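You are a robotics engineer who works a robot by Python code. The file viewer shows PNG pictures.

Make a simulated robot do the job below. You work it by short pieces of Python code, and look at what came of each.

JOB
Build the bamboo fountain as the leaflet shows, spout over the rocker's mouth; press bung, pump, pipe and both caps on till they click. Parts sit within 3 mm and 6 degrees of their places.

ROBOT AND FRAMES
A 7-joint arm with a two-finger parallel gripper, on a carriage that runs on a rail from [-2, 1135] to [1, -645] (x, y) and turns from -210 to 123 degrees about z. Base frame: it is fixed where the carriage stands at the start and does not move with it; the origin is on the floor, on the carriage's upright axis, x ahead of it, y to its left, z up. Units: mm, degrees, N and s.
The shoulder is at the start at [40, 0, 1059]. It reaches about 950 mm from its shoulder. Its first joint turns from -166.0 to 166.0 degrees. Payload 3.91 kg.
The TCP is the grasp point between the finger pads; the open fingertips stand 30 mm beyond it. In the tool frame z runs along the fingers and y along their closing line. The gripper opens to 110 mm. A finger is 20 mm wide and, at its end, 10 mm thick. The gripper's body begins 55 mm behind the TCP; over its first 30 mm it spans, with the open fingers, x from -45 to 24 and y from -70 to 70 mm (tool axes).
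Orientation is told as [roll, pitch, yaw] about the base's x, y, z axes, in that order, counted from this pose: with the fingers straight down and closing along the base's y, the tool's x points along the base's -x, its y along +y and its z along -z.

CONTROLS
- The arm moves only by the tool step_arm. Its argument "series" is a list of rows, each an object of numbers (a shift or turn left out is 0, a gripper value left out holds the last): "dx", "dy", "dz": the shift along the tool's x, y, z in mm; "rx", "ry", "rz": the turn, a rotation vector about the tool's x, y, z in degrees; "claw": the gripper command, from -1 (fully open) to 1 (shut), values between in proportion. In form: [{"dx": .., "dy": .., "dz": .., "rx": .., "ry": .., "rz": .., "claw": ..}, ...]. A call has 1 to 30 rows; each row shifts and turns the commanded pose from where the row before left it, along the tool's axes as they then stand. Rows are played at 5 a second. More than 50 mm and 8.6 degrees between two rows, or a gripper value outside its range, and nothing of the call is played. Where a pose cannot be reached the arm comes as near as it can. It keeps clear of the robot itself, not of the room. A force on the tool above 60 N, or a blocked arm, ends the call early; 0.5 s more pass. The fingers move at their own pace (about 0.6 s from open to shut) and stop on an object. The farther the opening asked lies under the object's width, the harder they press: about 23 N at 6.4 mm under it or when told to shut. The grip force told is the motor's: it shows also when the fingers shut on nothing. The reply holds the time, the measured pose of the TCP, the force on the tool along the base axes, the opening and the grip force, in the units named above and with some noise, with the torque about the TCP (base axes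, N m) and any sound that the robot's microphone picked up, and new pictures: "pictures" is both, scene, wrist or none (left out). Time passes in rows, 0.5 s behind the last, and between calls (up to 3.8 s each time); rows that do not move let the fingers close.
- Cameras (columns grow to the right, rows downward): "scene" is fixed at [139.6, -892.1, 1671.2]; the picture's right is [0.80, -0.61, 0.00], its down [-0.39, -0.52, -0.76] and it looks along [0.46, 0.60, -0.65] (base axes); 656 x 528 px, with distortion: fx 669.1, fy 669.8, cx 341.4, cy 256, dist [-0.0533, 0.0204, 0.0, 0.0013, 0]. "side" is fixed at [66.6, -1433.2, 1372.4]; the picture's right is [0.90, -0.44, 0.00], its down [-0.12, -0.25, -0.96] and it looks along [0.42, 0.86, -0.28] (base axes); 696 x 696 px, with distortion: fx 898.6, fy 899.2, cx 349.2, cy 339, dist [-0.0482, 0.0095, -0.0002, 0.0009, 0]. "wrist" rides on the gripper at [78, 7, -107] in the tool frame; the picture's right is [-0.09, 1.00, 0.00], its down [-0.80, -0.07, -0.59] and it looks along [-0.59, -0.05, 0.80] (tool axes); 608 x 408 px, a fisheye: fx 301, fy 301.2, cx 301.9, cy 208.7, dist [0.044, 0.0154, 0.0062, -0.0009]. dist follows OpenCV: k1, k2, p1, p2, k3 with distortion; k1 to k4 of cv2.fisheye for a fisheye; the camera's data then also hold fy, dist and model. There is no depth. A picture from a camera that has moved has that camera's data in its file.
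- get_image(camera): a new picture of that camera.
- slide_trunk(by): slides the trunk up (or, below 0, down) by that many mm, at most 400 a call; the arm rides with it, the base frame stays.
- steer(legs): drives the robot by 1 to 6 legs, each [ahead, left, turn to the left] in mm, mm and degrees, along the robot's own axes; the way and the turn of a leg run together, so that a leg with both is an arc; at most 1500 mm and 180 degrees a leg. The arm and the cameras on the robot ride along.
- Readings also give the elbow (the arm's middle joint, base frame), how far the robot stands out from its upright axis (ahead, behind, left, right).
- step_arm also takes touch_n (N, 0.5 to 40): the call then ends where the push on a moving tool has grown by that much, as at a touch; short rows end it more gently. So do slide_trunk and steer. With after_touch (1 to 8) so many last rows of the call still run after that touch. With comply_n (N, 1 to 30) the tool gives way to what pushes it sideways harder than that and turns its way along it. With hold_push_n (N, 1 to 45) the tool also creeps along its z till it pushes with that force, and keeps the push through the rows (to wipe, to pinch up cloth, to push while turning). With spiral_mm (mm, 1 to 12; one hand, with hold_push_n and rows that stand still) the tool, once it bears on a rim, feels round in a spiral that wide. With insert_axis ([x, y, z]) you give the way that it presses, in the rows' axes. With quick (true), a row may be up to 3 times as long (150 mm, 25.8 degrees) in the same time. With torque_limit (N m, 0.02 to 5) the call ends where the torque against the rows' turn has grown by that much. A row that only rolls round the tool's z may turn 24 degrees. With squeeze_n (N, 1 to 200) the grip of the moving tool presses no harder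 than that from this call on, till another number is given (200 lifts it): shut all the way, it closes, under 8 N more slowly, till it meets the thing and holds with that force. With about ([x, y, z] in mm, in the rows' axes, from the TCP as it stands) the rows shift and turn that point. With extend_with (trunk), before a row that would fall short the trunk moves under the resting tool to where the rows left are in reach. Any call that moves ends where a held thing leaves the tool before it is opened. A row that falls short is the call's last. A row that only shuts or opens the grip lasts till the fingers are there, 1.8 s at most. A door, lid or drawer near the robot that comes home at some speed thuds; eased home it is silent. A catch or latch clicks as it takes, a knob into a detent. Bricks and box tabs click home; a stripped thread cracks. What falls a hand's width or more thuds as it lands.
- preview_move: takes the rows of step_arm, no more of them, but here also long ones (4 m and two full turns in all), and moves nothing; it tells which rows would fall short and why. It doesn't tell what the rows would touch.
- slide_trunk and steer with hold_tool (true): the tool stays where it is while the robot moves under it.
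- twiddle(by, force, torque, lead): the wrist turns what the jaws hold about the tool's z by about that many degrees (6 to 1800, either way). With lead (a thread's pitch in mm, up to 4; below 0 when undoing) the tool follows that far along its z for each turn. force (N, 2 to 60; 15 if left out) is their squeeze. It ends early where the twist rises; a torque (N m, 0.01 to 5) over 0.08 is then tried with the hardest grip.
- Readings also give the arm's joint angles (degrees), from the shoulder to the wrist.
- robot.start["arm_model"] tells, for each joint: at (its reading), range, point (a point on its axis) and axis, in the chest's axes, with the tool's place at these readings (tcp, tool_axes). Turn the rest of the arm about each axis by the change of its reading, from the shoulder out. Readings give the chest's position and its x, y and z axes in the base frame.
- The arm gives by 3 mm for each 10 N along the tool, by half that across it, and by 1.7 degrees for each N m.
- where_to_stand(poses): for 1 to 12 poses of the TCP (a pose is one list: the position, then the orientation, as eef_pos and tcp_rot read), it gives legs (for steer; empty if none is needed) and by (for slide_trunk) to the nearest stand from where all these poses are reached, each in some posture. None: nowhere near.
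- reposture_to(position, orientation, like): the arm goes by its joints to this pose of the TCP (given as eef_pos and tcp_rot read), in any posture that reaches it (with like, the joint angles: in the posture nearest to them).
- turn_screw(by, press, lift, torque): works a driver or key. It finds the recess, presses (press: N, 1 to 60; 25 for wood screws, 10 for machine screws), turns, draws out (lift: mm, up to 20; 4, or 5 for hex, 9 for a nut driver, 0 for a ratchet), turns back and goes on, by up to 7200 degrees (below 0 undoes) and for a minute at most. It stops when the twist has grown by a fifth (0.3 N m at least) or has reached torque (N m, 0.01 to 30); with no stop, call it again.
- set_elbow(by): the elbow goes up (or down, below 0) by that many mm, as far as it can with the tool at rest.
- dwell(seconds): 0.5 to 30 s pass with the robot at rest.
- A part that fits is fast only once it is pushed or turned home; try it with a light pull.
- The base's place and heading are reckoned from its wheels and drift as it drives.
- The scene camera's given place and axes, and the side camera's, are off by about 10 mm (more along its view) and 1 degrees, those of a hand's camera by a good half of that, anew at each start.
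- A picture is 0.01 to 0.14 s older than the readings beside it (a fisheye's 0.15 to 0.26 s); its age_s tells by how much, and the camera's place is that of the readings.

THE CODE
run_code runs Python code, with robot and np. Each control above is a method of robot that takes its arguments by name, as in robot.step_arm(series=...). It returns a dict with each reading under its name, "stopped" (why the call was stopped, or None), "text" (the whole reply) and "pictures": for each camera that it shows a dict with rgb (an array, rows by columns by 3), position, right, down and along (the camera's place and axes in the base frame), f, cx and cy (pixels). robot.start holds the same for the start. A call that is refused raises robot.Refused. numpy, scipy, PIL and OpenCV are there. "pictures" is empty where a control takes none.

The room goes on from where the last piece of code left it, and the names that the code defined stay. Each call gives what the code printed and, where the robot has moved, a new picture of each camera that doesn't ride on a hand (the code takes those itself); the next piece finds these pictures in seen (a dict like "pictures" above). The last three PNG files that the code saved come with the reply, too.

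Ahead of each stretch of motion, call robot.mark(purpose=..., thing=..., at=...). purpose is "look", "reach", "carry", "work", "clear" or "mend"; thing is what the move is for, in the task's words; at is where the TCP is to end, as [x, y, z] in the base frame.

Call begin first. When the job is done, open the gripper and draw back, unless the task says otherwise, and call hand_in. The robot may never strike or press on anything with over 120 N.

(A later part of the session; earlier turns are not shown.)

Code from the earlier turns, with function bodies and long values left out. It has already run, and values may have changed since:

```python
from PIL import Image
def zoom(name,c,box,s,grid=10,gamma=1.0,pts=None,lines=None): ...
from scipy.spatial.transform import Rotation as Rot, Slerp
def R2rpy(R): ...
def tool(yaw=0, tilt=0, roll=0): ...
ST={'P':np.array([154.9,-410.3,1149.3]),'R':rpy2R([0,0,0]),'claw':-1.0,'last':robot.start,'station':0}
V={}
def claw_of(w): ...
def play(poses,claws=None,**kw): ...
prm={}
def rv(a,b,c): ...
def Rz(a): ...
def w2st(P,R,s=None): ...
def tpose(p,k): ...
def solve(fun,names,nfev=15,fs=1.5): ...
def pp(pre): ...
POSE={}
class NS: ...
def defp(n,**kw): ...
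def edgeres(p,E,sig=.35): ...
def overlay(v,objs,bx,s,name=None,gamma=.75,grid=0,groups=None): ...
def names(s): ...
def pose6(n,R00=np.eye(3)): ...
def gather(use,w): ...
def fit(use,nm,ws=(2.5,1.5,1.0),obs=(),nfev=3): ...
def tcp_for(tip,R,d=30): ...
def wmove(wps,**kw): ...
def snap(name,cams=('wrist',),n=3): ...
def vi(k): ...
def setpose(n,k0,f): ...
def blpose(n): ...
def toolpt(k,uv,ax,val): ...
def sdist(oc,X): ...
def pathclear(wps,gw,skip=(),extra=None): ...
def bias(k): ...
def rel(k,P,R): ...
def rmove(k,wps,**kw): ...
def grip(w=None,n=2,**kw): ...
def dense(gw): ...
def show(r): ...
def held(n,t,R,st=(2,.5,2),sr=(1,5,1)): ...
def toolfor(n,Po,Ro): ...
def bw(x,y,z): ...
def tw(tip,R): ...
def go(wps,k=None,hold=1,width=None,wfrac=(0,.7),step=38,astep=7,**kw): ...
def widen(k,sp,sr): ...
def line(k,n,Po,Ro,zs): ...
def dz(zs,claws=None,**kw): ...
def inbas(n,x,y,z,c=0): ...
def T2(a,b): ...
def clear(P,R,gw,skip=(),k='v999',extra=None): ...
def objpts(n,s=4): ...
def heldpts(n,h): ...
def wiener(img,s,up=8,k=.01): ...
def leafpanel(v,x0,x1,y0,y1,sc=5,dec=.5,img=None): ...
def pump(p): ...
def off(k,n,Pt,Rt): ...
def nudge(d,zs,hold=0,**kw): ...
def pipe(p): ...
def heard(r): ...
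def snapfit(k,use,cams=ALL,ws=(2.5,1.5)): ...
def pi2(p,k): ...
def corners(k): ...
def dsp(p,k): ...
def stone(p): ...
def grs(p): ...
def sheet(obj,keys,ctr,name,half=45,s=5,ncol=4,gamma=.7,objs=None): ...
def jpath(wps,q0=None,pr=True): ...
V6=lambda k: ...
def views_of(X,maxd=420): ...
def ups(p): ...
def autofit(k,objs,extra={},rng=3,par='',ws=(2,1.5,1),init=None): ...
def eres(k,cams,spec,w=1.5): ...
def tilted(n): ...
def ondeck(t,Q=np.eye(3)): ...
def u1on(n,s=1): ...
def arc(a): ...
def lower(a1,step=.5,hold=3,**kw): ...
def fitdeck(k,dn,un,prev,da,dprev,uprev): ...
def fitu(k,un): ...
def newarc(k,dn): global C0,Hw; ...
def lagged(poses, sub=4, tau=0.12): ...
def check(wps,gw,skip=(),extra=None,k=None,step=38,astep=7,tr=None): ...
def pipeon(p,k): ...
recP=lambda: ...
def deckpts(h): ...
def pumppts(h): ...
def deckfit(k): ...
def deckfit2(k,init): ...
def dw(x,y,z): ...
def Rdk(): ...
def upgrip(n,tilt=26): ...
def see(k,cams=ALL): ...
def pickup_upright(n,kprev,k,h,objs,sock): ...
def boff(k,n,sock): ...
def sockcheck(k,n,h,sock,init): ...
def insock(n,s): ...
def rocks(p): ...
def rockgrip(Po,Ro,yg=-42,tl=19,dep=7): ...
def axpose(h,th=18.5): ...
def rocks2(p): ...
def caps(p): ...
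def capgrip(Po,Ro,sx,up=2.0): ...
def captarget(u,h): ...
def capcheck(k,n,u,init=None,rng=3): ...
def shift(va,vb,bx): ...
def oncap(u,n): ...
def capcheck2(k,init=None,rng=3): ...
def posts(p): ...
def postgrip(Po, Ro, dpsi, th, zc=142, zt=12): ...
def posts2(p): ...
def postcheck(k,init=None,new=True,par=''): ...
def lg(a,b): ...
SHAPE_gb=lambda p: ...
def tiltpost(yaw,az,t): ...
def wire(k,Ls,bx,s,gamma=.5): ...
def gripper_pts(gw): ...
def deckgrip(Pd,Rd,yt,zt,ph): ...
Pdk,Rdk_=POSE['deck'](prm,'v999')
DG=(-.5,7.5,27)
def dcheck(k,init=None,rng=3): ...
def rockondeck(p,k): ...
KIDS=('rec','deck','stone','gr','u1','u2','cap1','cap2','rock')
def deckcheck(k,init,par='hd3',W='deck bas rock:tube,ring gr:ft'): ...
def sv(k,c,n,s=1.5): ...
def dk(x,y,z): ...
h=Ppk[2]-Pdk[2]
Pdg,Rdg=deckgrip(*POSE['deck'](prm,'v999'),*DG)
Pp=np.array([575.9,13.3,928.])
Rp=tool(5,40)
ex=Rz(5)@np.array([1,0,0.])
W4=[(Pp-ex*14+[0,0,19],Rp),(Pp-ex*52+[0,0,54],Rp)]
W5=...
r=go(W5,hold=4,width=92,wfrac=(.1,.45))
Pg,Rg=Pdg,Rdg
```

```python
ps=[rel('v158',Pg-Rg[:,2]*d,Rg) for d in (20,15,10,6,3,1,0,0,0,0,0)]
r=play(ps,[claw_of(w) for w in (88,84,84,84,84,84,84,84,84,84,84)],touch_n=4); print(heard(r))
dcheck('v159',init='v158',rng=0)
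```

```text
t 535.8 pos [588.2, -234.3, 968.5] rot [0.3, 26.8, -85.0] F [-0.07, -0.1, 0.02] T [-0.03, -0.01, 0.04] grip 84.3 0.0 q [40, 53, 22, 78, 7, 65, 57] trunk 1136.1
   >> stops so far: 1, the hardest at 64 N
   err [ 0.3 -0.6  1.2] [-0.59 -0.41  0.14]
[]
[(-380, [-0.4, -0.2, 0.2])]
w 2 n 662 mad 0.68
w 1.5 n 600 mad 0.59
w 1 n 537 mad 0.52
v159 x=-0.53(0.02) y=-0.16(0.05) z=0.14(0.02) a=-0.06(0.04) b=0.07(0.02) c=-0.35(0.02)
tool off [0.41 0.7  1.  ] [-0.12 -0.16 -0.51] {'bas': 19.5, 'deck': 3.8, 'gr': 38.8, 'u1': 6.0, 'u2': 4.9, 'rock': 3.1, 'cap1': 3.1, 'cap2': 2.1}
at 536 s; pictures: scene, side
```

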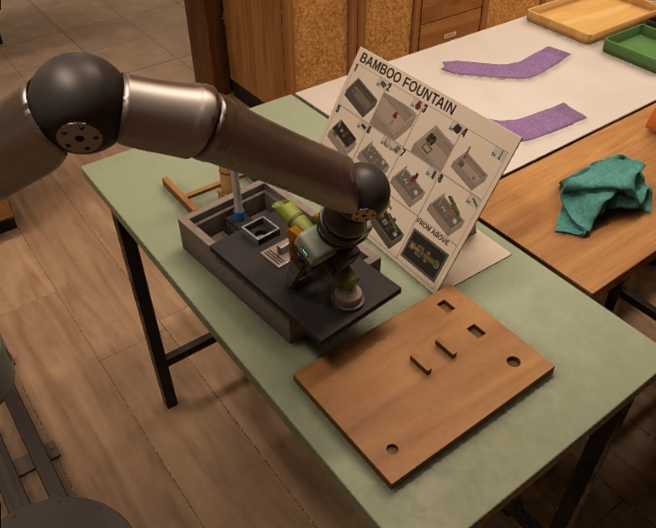

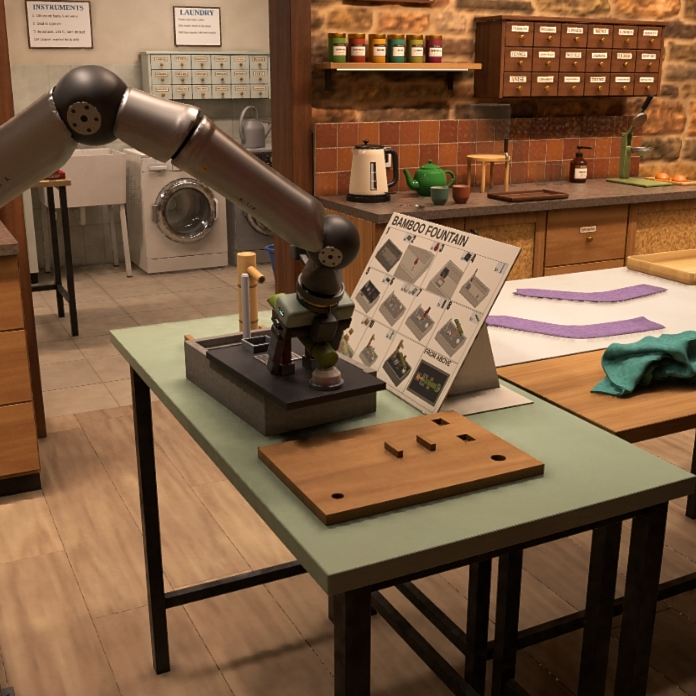

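```python
r=grip(None,2,squeeze_n=200); print(heard(r))
assert 73<r['grip_width']<76.5 and r['grip_force']>20
robot.mark(purpose='mend',thing='deck: carry it back over the pipe into the basin',at=[float(x) for x in w2st(*deckgrip(Pdk,Rdk_,*DG))[0]])
P,R=tpose(prm,'v159'); Pd,Rd=POSE['deck'](prm,'v159')
setpose('deck',160,held('hd4',R.T@(Pd-P),R.T@Rd,st=(1,.5,1),sr=(.7,1.5,.7)))
hp_=heldpts('deck','hd4')
def dk(x,y,z): return toolfor('hd4',Pdk+Rdk_@np.array([x,y,z]),Rdk_)
W=[dk(-22,-100,h+25),dk(-20,-92,110),dk(-9,-56,146)]
print(check(W,75,skip=KIDS,extra=hp_,tr='pipe'))
r=dz([3,8,14,18,18,18,18]); print(heard(r))
d=deckcheck('v160','v159',par='hd4')
```

```text
t 536.6 pos [588.1, -234.4, 968.5] rot [0.2, 26.8, -85.0] F [-0.57, -0.77, 0.17] T [0.02, 0.03, 0.03] grip 74.7 23.3 q [40, 53, 22, 78, 7, 65, 57] trunk 1136.1
   >> stops so far: 1, the hardest at 64 N
   err [ 0.2 -0.7  1.2] [-0.59 -0.33  0.19]
[]
pipe [40, 40, 40, 40, 40, 40, 40, 40, 40, 40, 40, 40, 40, 40, 39, 34, 30, 26, 24, 23, 22, 22, 22, 22]
{'bas': 0.8, 'pipe': 21.4, 'bung': 37.4}
t 538.1 pos [588.7, -233.6, 984.9] rot [0.0, 26.9, -85.1] F [-0.29, 0.08, -8.73] T [-0.21, 0.02, 0.0] grip 74.7 22.9 q [40, 51, 22, 78, 7, 67, 58] trunk 1137.6
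   >> stops so far: 1, the hardest at 64 N
   err [ 0.8  0.1 -0.4] [-0.51 -0.14  0.18]
[]
w 3 n 748 mad 0.39
w 2 n 719 mad 0.33
w 1.5 n 720 mad 0.32
w 1 n 707 mad 0.31
v160 x=0.06(0.11) y=-1.07(0.13) z=1.36(0.11) a=0.07(0.06) b=0.32(0.05) c=-0.09(0.06)
hd4 x=17.95(0.08) y=-0.52(0.04) z=49.74(0.09) a=-0.26(0.02) b=-0.94(0.05) c=0.07(0.05)
v160 offset [-20.41 -99.41  33.75] rot [-0.77  0.31 -0.05] bias [ 1.63 -0.82  1.07]
at 538 s; pictures: scene, side
```

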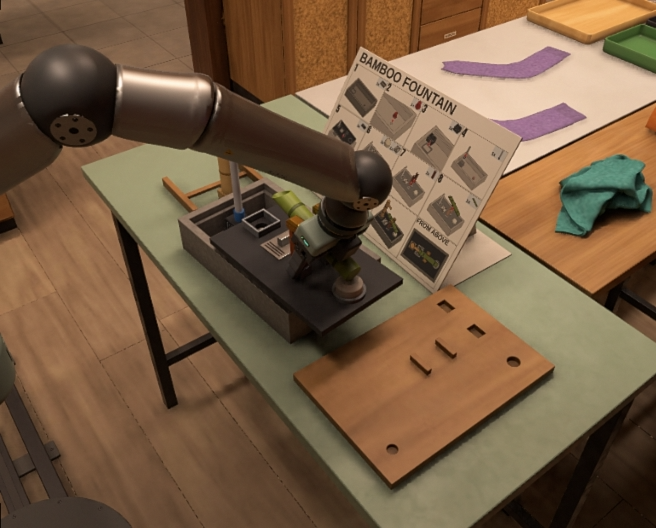

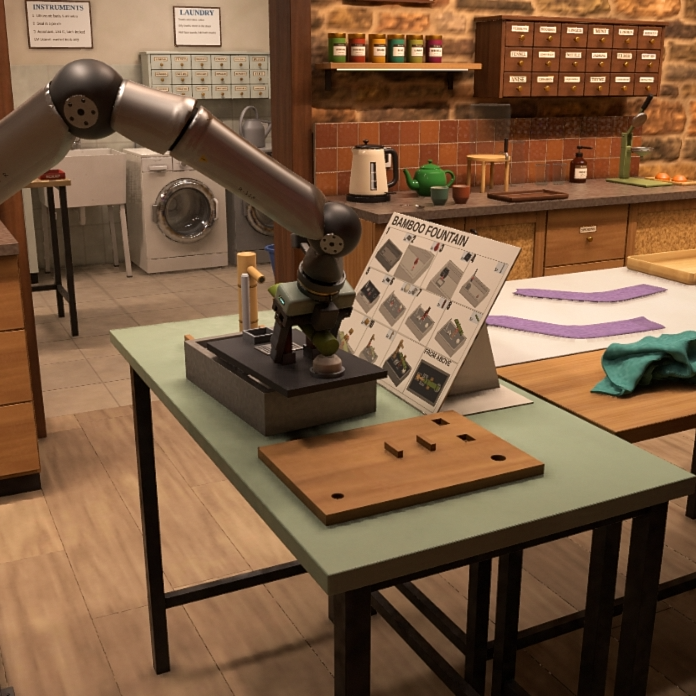

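```python
Pi,Ri=POSE['pipe'](prm,'v157'); print(Pi,R2rpy(Ri),Pi+Ri@[0,0,prm['pipe.h']])
autofit('v157','bas deck',extra={'v157_scene':'fin','v157_side':'fin'})
defp('pi9',x=(Pi[0],1),y=(Pi[1],1),z=(Pi[2],1),a=(0,.5),b=(0,.5),c=(0,.01))
setpose('pipe',156,pose6('pi9',Ri))
fit({'v157_wrist':'bas deck pipe pump','v157_scene':'pipe','v157_side':'pipe','v158_side':'pipe','v158_scene':'pipe'},V6('v157')+' pi9',ws=(2,1.5,1)); pp('v157 pi9')
Pi,Ri=POSE['pipe'](prm,'v157'); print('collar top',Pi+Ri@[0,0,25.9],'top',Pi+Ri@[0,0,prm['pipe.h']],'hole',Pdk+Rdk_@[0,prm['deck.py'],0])
W=[dk(-21,-96,90),dk(-14,-72,135),dk(-8,-45,151),dk(0,0,147)]
print(check(W,75,skip=KIDS,extra=heldpts('deck','hd4'),tr='pipe',step=26),check(W,75,skip=KIDS))
overlay('v157_wrist',['bas','pump','pipe','deck'],(200,40,420,300),4,'a.png');
```

```text
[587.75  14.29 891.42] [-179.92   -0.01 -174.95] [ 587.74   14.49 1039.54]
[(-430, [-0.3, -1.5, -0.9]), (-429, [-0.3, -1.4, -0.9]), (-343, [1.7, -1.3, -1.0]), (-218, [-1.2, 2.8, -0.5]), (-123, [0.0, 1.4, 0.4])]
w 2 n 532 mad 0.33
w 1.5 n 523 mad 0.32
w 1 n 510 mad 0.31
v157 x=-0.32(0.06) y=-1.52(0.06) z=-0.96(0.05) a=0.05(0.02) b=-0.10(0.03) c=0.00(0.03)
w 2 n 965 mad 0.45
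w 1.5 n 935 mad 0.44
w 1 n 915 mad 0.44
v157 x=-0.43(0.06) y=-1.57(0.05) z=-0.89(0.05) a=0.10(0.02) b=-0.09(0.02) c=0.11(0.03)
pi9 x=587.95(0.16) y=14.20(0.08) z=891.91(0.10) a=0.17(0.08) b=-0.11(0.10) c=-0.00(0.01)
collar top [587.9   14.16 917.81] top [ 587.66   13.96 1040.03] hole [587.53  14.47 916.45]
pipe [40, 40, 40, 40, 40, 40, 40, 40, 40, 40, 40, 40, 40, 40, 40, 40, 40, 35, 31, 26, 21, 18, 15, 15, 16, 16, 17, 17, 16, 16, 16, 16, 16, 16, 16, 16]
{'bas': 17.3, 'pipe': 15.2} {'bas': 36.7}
at 538 s; pictures: a.png
```

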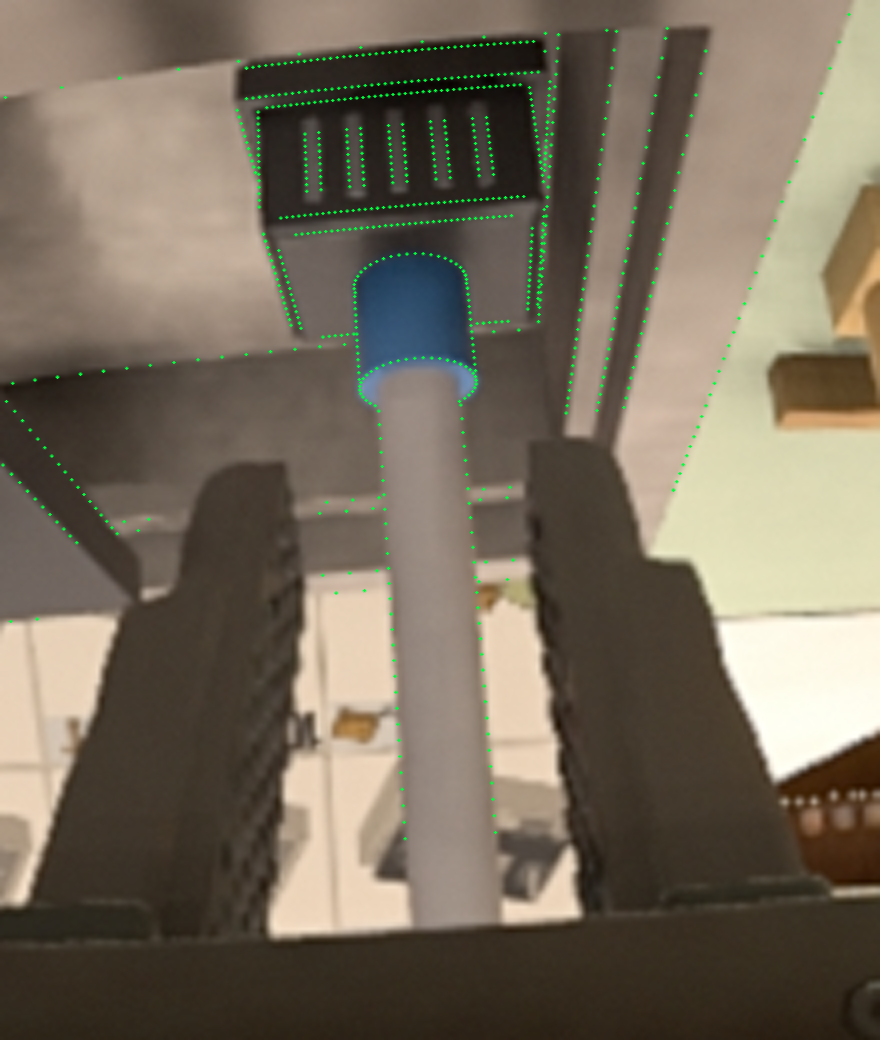

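```python
Rdk_=Rz(5.08); Pdk=np.array([597.6,-95.3,916.45]); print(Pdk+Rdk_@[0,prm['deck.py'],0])
W=[dk(-21,-96,90),dk(-14,-72,135),dk(-8,-45,151),dk(0,0,146)]
r=go(W,k='v160',hold=4,step=26); print(heard(r))
d=deckcheck('v161','v160',par='hd4')
def hole(k):
    Pd,Rd=POSE['deck'](prm,k); Pi,Ri=POSE['pipe'](prm,k); c=Pd+Rd@[0,prm['deck.py'],-11]
    t=(c[2]-Pi[2]); ax=Pi+Ri@[0,0,min(t,148)]; print('hole-pipe',(c-ax).round(2))
hole('v161')
a=overlay('v161_scene',['deck','bas','pipe'],(160,90,440,340),3); b=overlay('v161_side',['deck','bas','pipe'],(160,200,440,450),3)
Image.fromarray(np.hstack([a,b])).save('a.png')
```

```text
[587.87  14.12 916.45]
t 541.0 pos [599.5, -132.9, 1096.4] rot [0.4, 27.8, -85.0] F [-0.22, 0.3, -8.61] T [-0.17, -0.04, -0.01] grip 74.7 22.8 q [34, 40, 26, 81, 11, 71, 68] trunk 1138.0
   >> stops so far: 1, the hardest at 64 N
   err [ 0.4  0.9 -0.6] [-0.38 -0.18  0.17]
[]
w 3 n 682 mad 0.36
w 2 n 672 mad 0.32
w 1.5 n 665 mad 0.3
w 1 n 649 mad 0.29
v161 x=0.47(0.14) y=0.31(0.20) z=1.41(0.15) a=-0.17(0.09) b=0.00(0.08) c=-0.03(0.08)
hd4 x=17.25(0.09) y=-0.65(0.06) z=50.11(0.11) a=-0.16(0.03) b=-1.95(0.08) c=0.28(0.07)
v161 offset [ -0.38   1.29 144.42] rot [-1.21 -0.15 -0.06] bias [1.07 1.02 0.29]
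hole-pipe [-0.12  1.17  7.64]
at 541 s; pictures: scene, side, a.png
```

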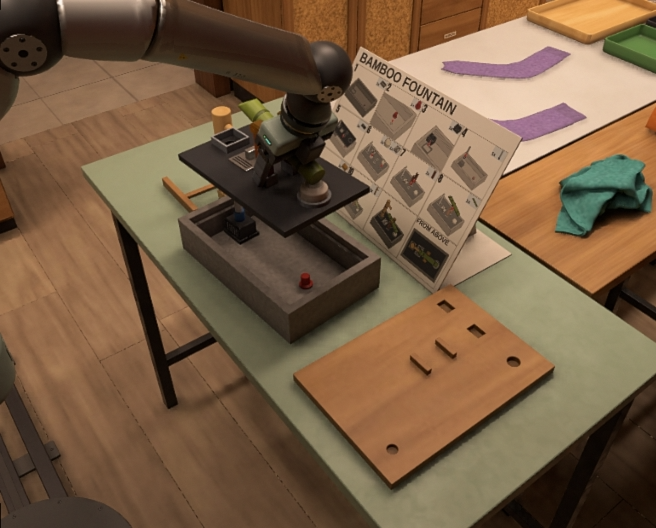

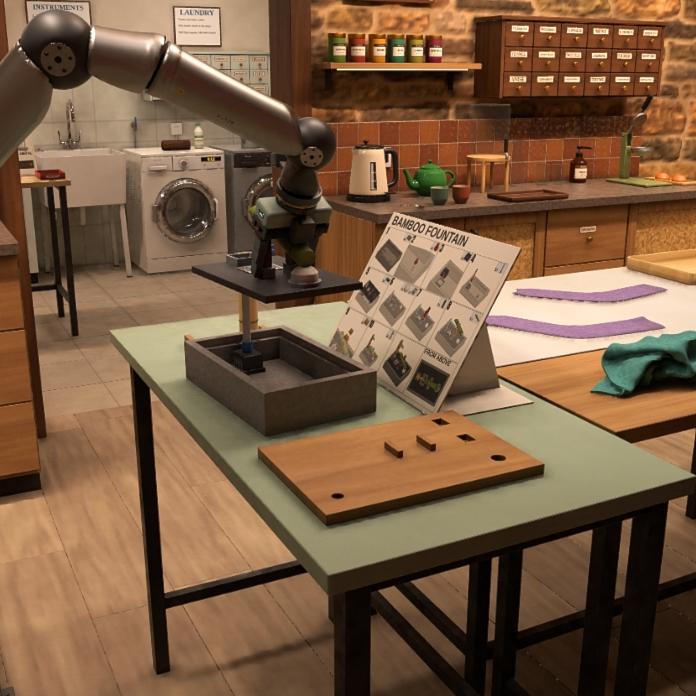

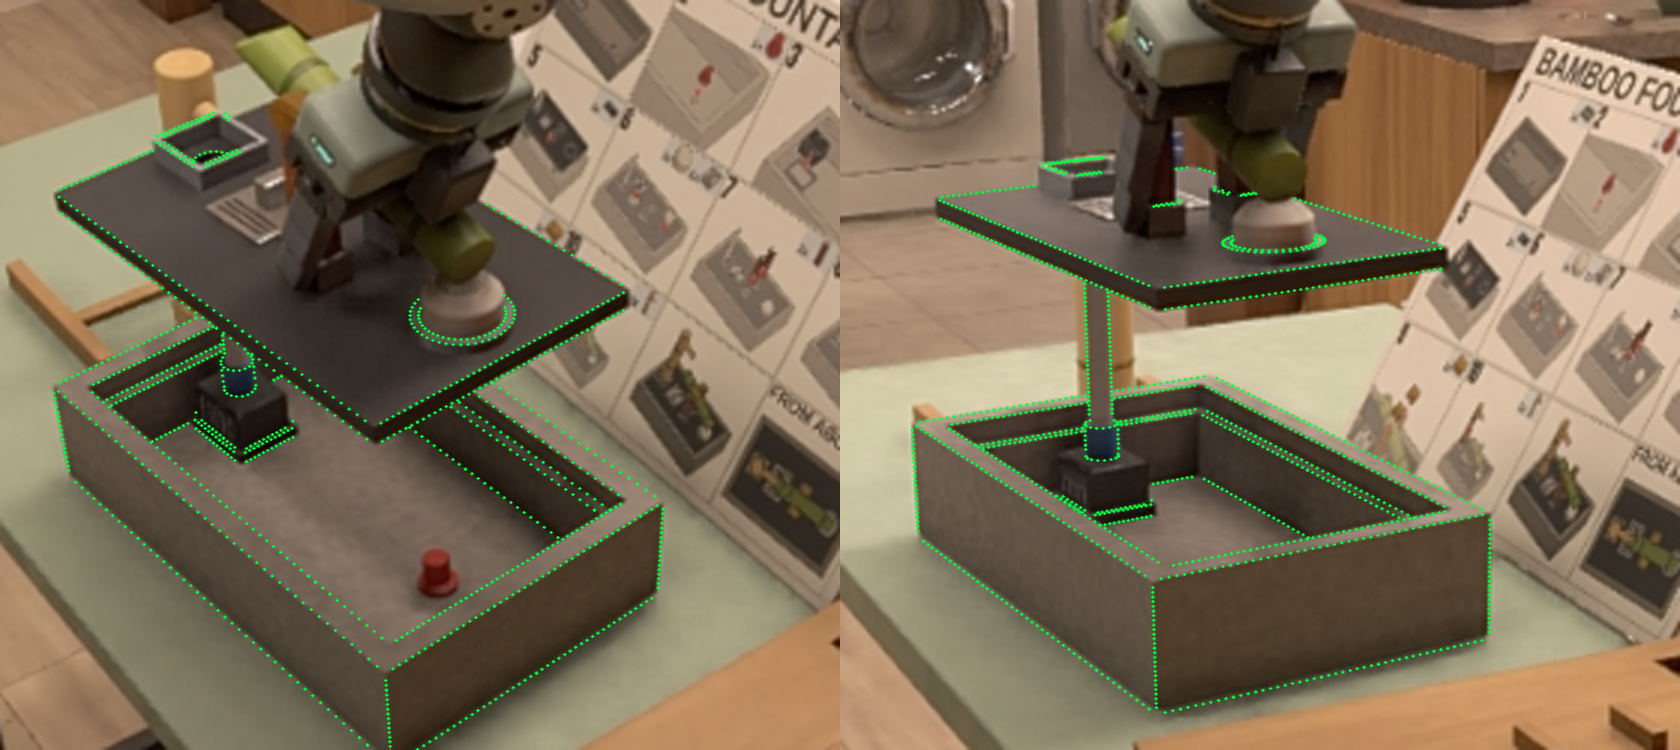

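```python
d=deckcheck('v162','v161',par='hd4'); hole('v162')
print(V['v162_wrist'].keys())
for a,b in (('v160','v161'),('v161','v162'),('v150','v152')):
    print(a,b,[np.round(shift(a+'_wrist',b+'_wrist',bx),2) for bx in ((100,110,230,275),(350,90,480,260),(200,0,350,70))])
print(robot.get_image(camera='side').get('clock'))
a=zoom(None,V['v160_wrist'],(60,0,540,330),1.7,0,.8); b=zoom(None,V['v162_wrist'],(60,0,540,330),1.7,0,.8)
Image.fromarray(np.hstack([a,b])).save('a.png')
```

```text
w 3 n 684 mad 0.35
w 2 n 680 mad 0.34
w 1.5 n 671 mad 0.32
w 1 n 650 mad 0.29
v162 x=0.54(0.14) y=0.22(0.20) z=1.18(0.13) a=-0.01(0.07) b=0.04(0.08) c=-0.09(0.09)
hd4 x=17.28(0.09) y=-0.64(0.06) z=50.09(0.10) a=-0.18(0.03) b=-2.16(0.06) c=0.25(0.07)
v162 offset [ -0.28   1.32 144.33] rot [-1.26 -0.14 -0.1 ] bias [1.14 0.93 0.05]
hole-pipe [0.07 1.21 7.46]
dict_keys(['position', 'right', 'down', 'along', 'f', 'cx', 'cy', 'fy', 'dist', 'model', 'age_s', 'rgb', 'station', 'cmd', 'meas', 'cam', 'gw'])
Traceback (most recent call last):
  File "code296", line 4, in <module>
    print(a,b,[np.round(shift(a+'_wrist',b+'_wrist',bx),2) for bx in ((100,110,230,275),(350,90,480,260),(200,0,350,70))])
               ~~~~~~~~^^^^^^^^^^^^^^^^^^^^^^^^^^^^^^^^^^^
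ValueError: setting an array element with a sequence. The requested array has an inhomogeneous shape after 1 dimensions. The detected shape was (2,) + inhomogeneous part.
at 541 s; pictures: none, as the robot has not moved
```

```python
for a,b in (('v160','v161'),('v161','v162'),('v150','v152')):
    print(a,b,[shift(a+'_wrist',b+'_wrist',bx) for bx in ((100,110,230,275),(350,90,480,260),(200,5,350,70))])
a=zoom(None,V['v160_wrist'],(60,0,540,330),1.7,0,.8); b=zoom(None,V['v162_wrist'],(60,0,540,330),1.7,0,.8)
Image.fromarray(np.hstack([a,b])).save('a.png')
```

```text
v160 v161 [(array([-0.14, -8.43]), 0.965), (array([-0.89, -8.67]), 0.958), (array([-0.61, -6.46]), 0.928)]
v161 v162 [(array([0., 0.]), 1.0), (array([0., 0.]), 1.0), (array([ 0., -0.]), 1.0)]
v150 v152 [(array([ 0.1 , -0.64]), 0.972), (array([-0.14, -0.62]), 0.979), (array([-0.27, -0.11]), 0.994)]
at 541 s; pictures: a.png
```

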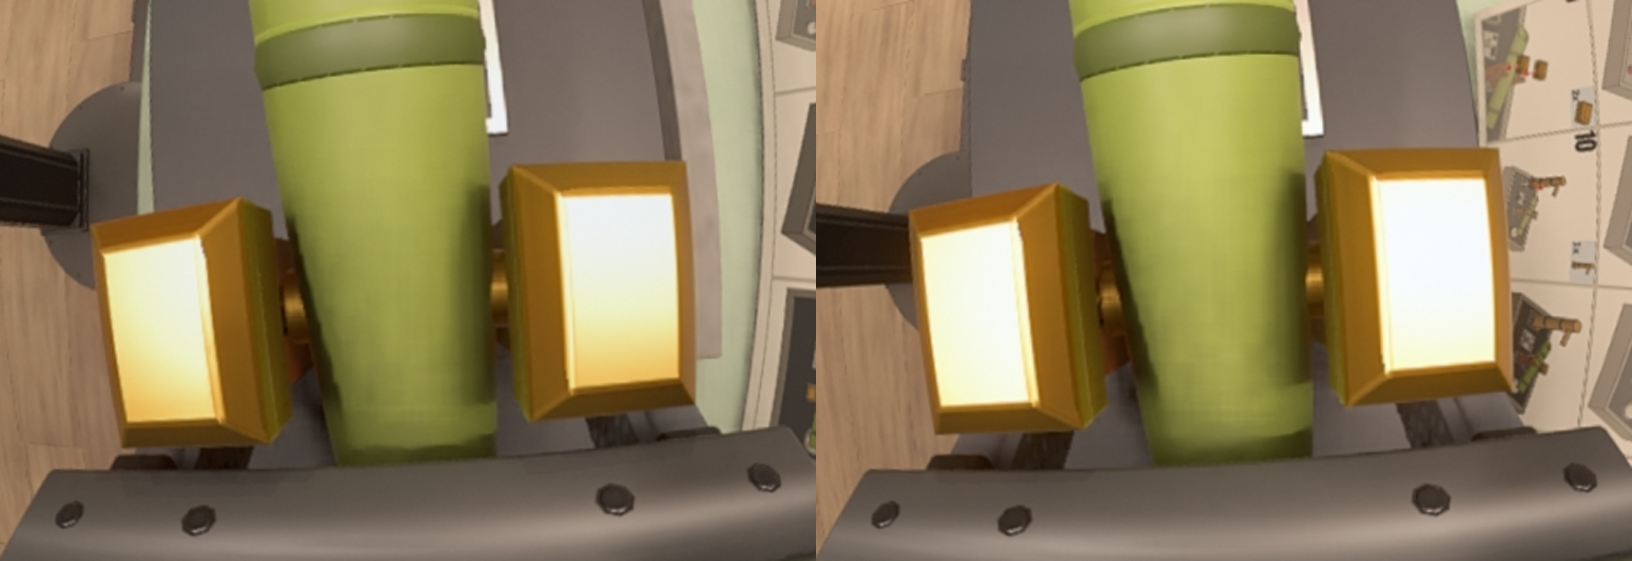

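```python
zs=[143.5,141,137,132]+list(np.arange(127,29,-5.))+[28,27,27,27,27]
print(len(zs))
r=play(line('v162','hd4',Pdk,Rdk_,zs),touch_n=3.5); print(heard(r))
d=deckcheck('v163','v162',par='hd4'); hole('v163')
print([shift('v162_wrist','v163_wrist',bx) for bx in ((100,100,230,265),(350,80,480,250))])
a=overlay('v163_scene',['deck','bas','pipe'],(160,120,410,360),3.3); b=overlay('v163_side',['deck','bas','pipe'],(160,220,410,460),3.3)
Image.fromarray(np.hstack([a,b])).save('a.png')
```

```text
29
t 547.0 pos [601.2, -135.0, 975.7] rot [0.4, 28.9, -85.0] F [-0.36, 0.22, -8.44] T [-0.2, -0.01, -0.01] grip 74.7 22.5 q [34, 50, 24, 85, 10, 59, 63] trunk 1137.2
   >> stops so far: 1, the hardest at 64 N
   err [ 1.5  0.8 -3.1] [-0.52 -0.34  0.06]
[]
w 3 n 626 mad 0.41
w 2 n 605 mad 0.36
w 1.5 n 599 mad 0.37
w 1 n 587 mad 0.37
v163 x=0.16(0.12) y=-0.11(0.19) z=1.43(0.14) a=-0.30(0.08) b=0.15(0.06) c=-0.06(0.07)
hd4 x=16.52(0.09) y=-0.36(0.05) z=50.73(0.11) a=-0.35(0.03) b=-3.16(0.08) c=0.29(0.06)
v163 offset [ 0.54 -1.77 24.34] rot [-1.45 -0.12 -0.18] bias [ 1.46 -0.17 -1.37]
hole-pipe [ 1.09 -2.01  0.  ]
[(array([ 0.  , -9.88]), 0.97), (array([-1.23, -9.93]), 0.934)]
at 547 s; pictures: scene, side, a.png
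```

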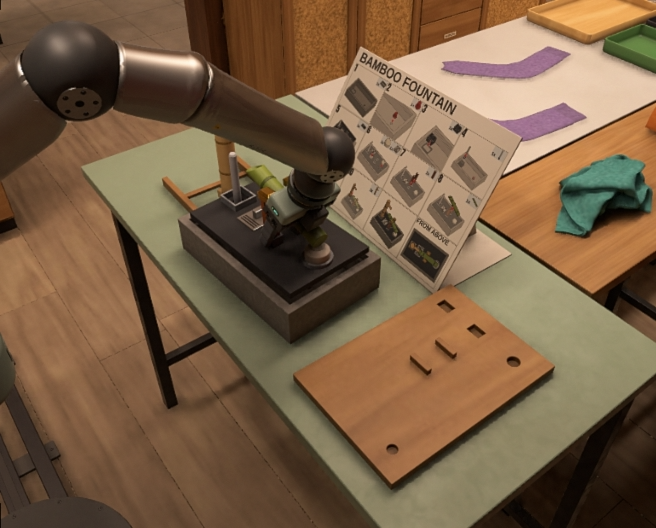

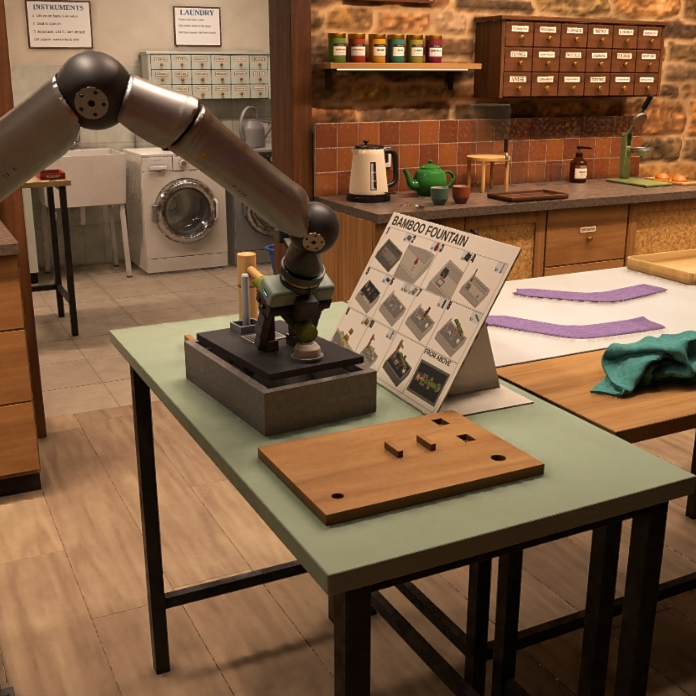

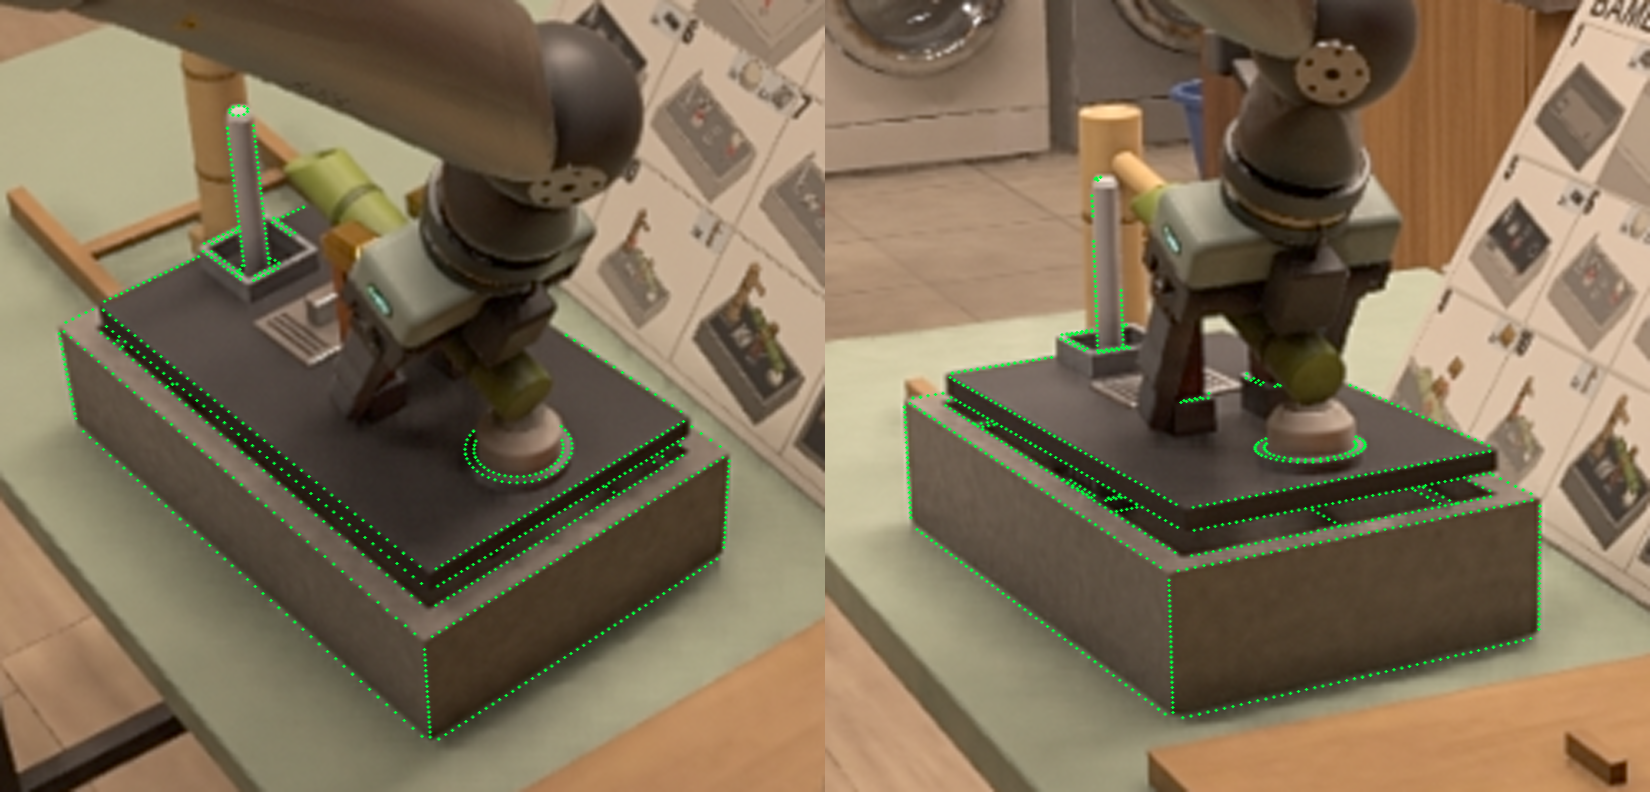

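```python
def deckfix(k,show=True):
    Pd,Rd=POSE['deck'](prm,k); old=POSE['deck']
    defp('tmpd',x=(Pd[0],3),y=(Pd[1],3),z=(Pd[2],3),a=(0,2),b=(0,2),c=(0,2))
    POSE['deck']=pose6('tmpd',Rd)
    try:
        E=None
        for w in (2,1.5,1,1):
            E=gather({k+'_scene':'deck',k+'_side':'deck'},w); r=solve(lambda p:edgeres(p,E),names(V6('tmpd')),3)
        P2,R2=POSE['deck'](prm,k)
    finally: POSE['deck']=old
    print(k,'model',(Rdk_.T@(Pd-Pdk)).round(2),'fixed cams',(Rdk_.T@(P2-Pdk)).round(2),np.degrees(Rot.from_matrix(Rdk_.T@R2).as_rotvec()).round(2),'n',len(r))
    return P2,R2
for k in ['v140','v144','v146','v147','v148','v153','v158','v162','v163']:
    try: deckfix(k)
    except Exception as e: print(k,repr(e))
```

```text
v140 model [-0.07  0.37  0.  ] fixed cams [-0.34 -0.34  0.85] [-0.12  0.24  0.1 ] n 211
v144 model [-0.07  0.37  0.  ] fixed cams [-0.21 -0.34  0.85] [-0.14  0.26  0.02] n 212
v146 model [-0.07  0.37  0.  ] fixed cams [-0.25 -0.33  0.91] [-0.08  0.12  0.02] n 170
v147 model [-0.07  0.37  0.  ] fixed cams [-0.25 -0.25  0.91] [-0.14  0.16 -0.03] n 160
v148 model [-0.07  0.37  0.  ] fixed cams [-0.28 -0.39  1.  ] [-0.12  0.15 -0.03] n 163
v153 model [-21.81 -98.61  16.67] fixed cams [-21.46 -98.51  16.41] [-0.01 -0.    0.09] n 445
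v158 model [-21.81 -98.61  16.67] fixed cams [-21.54 -98.55  16.43] [-0.02  0.03  0.08] n 441
v162 model [  0.     0.95 143.41] fixed cams [  0.07   1.48 143.94] [-1.3  -0.11 -0.15] n 439
v163 model [ 0.54 -1.77 24.34] fixed cams [ 0.52 -1.98 24.32] [-1.42 -0.09 -0.16] n 354
at 547 s; pictures: none, as the robot has not moved
```

```python
Rt_=Rdk_@rv(.55,0,0)
ps=line('v163','hd4',Pdk,Rt_,[24,22.5,21,21,21,21])
ps[0]=((ps[0][0]+ST['P'])/2,Slerp([0,1],Rot.from_matrix([ST['R'],ps[0][1]]))(.5).as_matrix())
r=play(ps,touch_n=3.5); print(heard(r))
d=deckcheck('v164','v163',par='hd4'); hole('v164'); deckfix('v164');
print([shift('v163_wrist','v164_wrist',bx) for bx in ((100,90,230,255),(350,70,480,240))])
a=overlay('v164_scene',['deck','bas'],(160,160,410,360),3.3); b=overlay('v164_side',['deck','bas'],(160,260,410,460),3.3)
Image.fromarray(np.hstack([a,b])).save('a.png')
```

```text
t 548.4 pos [599.6, -134.9, 972.2] rot [0.1, 30.8, -85.0] F [0.33, 0.04, -8.68] T [-0.19, -0.04, 0.01] grip 74.7 23.0 q [35, 51, 25, 84, 11, 60, 62] trunk 1137.2
   >> stops so far: 1, the hardest at 64 N
   err [ 0.2  0.4 -1.9] [-0.63 -0.2   0.02]
[]
w 3 n 689 mad 0.54
w 2 n 659 mad 0.47
w 1.5 n 640 mad 0.44
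w 1 n 598 mad 0.36
v164 x=0.00(0.11) y=-0.71(0.18) z=-0.03(0.14) a=-0.24(0.08) b=0.19(0.06) c=-0.09(0.06)
hd4 x=16.48(0.09) y=-0.31(0.04) z=50.81(0.10) a=-0.39(0.03) b=-3.43(0.08) c=0.30(0.05)
v164 offset [-1.27 -0.04 20.54] rot [ 0.27  0.11 -0.15] bias [ 0.15 -0.34 -1.75]
hole-pipe [-1.01 -0.1   0.  ]
v164 model [-1.27 -0.04 20.54] fixed cams [-1.09 -0.11 20.42] [ 0.3   0.08 -0.16] n 355
[(array([ 0.08, -1.86]), 0.993), (array([-0.14, -1.85]), 0.996)]
at 548 s; pictures: scene, side, a.png
```

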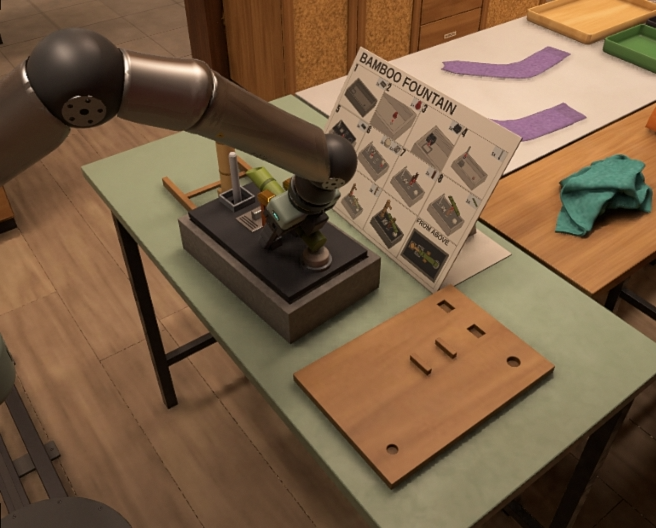

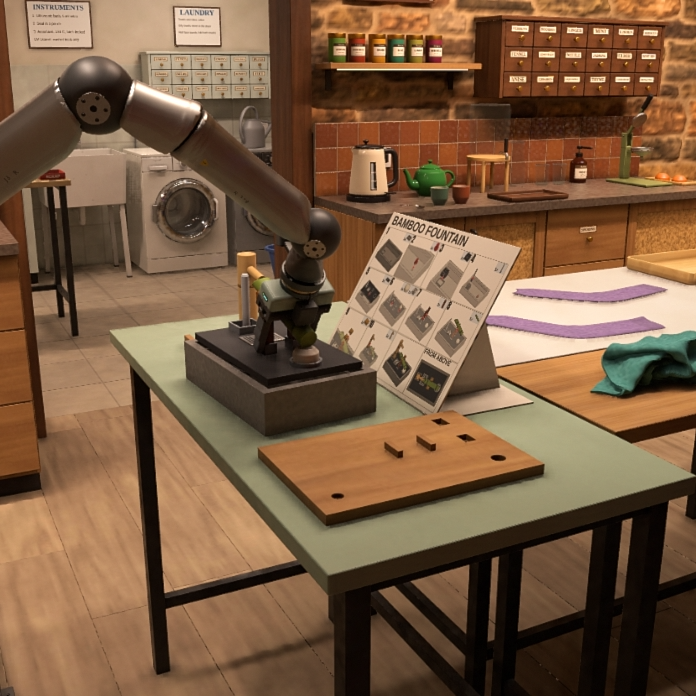

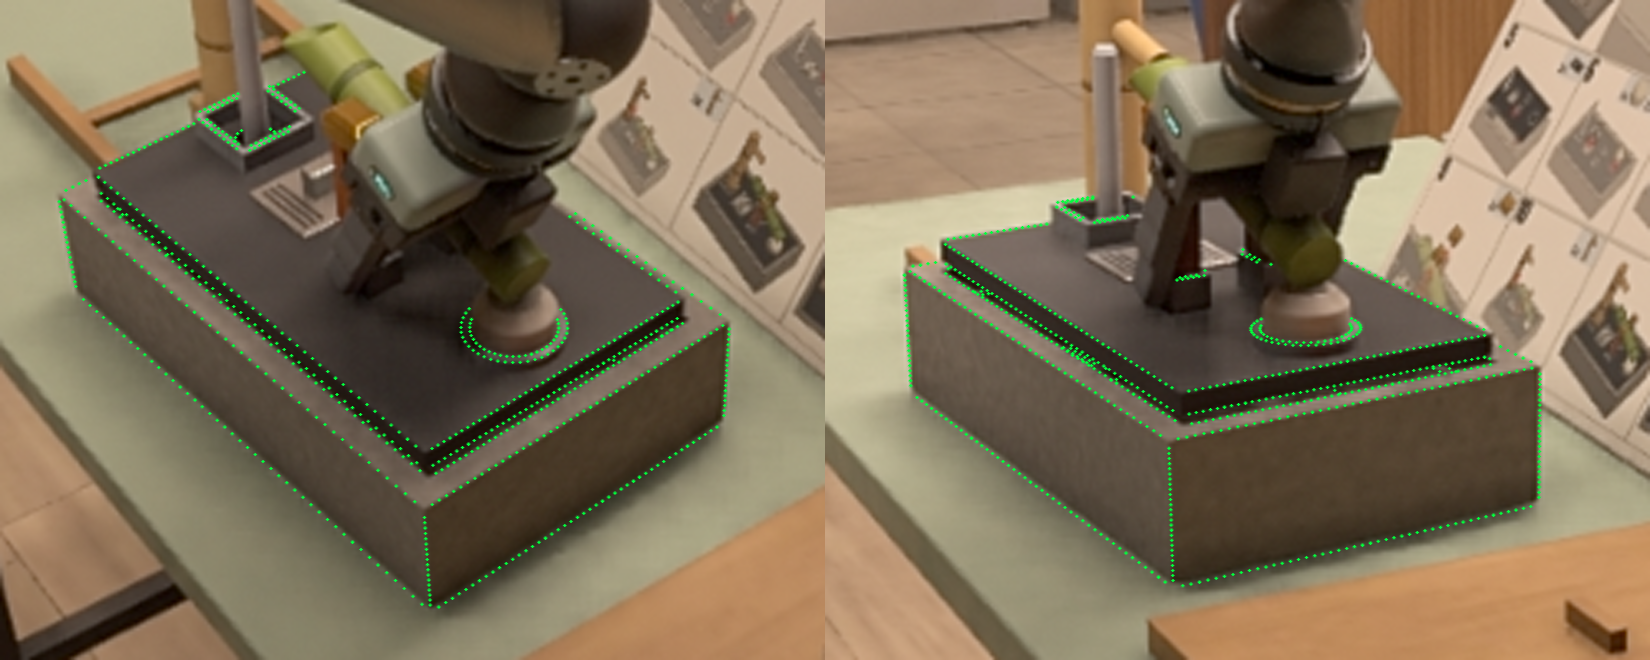

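```python
P0=ST['P'].copy(); R1=Rz(.12)@Rdk_@rv(.2,0,0)@Rdk_.T@ST['R']
r=play([(P0+[.55,0.05,z],R1) for z in (-1.2,-2.3,-3,-3,-3)],touch_n=3.5); print(heard(r))
d=deckcheck('v165','v164',par='hd4'); hole('v165'); deckfix('v165');
```

```text
t 549.6 pos [600.3, -136.2, 968.9] rot [-0.1, 31.2, -84.6] F [-0.02, -0.22, -8.42] T [-0.2, -0.03, 0.02] grip 74.7 23.0 q [34, 51, 25, 83, 11, 61, 62] trunk 1137.2
   >> stops so far: 1, the hardest at 64 N
   err [ 0.4 -0.9 -2.2] [-0.45 -0.02  0.4 ]
[]
w 3 n 690 mad 0.73
w 2 n 691 mad 0.67
w 1.5 n 682 mad 0.66
w 1 n 642 mad 0.51
v165 x=0.61(0.12) y=-0.54(0.22) z=-0.14(0.15) a=0.00(0.10) b=0.05(0.06) c=-0.11(0.07)
hd4 x=16.77(0.14) y=-0.35(0.04) z=50.99(0.14) a=-0.35(0.03) b=-3.95(0.10) c=0.28(0.06)
v165 offset [ 0.14 -0.34 17.74] rot [0.4 0.1 0.4] bias [ 1.48 -1.26 -2.  ]
hole-pipe [-0.63 -0.35  0.  ]
v165 model [ 0.14 -0.34 17.74] fixed cams [-0.13 -0.81 17.85] [ 0.52 -0.08  0.27] n 412
at 550 s; pictures: scene, side
```

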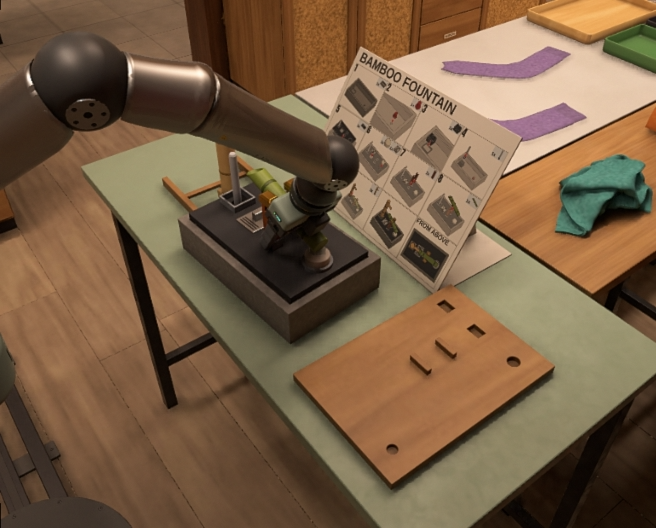

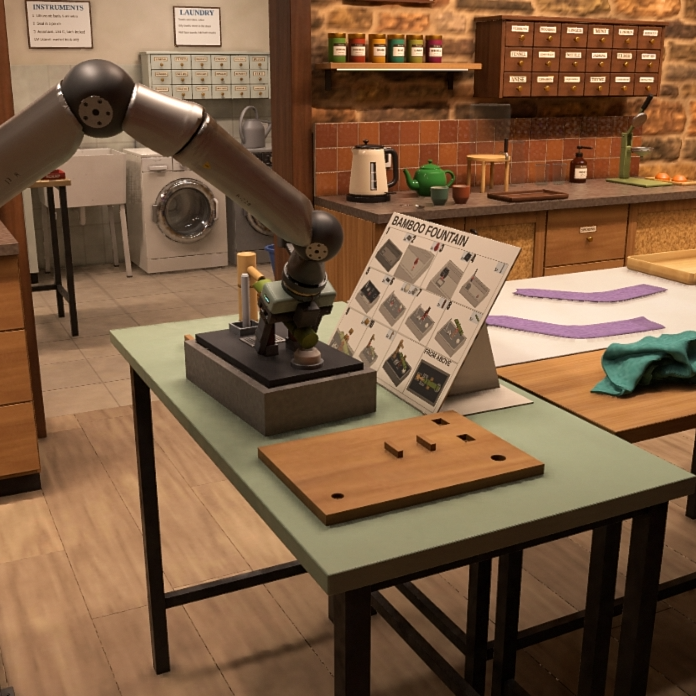

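```python
P0=ST['P'].copy(); R1=Rz(-.15)@ST['R']
r=play([(P0+[0,0.35,z],R1) for z in (-.6,-1.6,-2.6,-3.6,-4.4,-4.4,-4.4)],touch_n=3); print(heard(r),r.get('mean force'))
d=deckcheck('v166','v165',par='hd4'); hole('v166'); deckfix('v166');
a=overlay('v166_scene',['deck'],(160,160,410,360),3.3); b=zoom(None,V['v166_side'],(160,260,410,460),3.3,0,.75)
Image.fromarray(np.hstack([a,b])).save('a.png')
```

```text
t 551.2 pos [600.4, -137.2, 964.2] rot [0.2, 31.2, -85.0] F [0.04, -0.13, -8.57] T [-0.21, -0.04, 0.01] grip 74.7 23.4 q [35, 52, 25, 84, 11, 60, 61] trunk 1137.2
   >> stops so far: 1, the hardest at 64 N
   err [ 0.5 -2.3 -2.5] [-0.43 -0.27 -0.01]
[] [0.04, -0.13, -8.57]
w 3 n 577 mad 0.43
w 2 n 563 mad 0.45
w 1.5 n 559 mad 0.44
w 1 n 553 mad 0.43
v166 x=0.32(0.12) y=0.67(0.22) z=0.44(0.15) a=0.04(0.09) b=0.06(0.06) c=-0.15(0.06)
hd4 x=16.60(0.13) y=-0.33(0.04) z=51.05(0.14) a=-0.37(0.03) b=-4.18(0.09) c=0.28(0.06)
v166 offset [ 0.01 -0.11 13.18] rot [ 0.18 -0.17 -0.18] bias [ 0.73 -1.33 -2.03]
hole-pipe [ 0.37 -0.07  0.  ]
v166 model [ 0.01 -0.11 13.18] fixed cams [-0.02 -0.38 13.24] [ 0.26 -0.18 -0.12] n 302
at 551 s; pictures: scene, side, a.png
```

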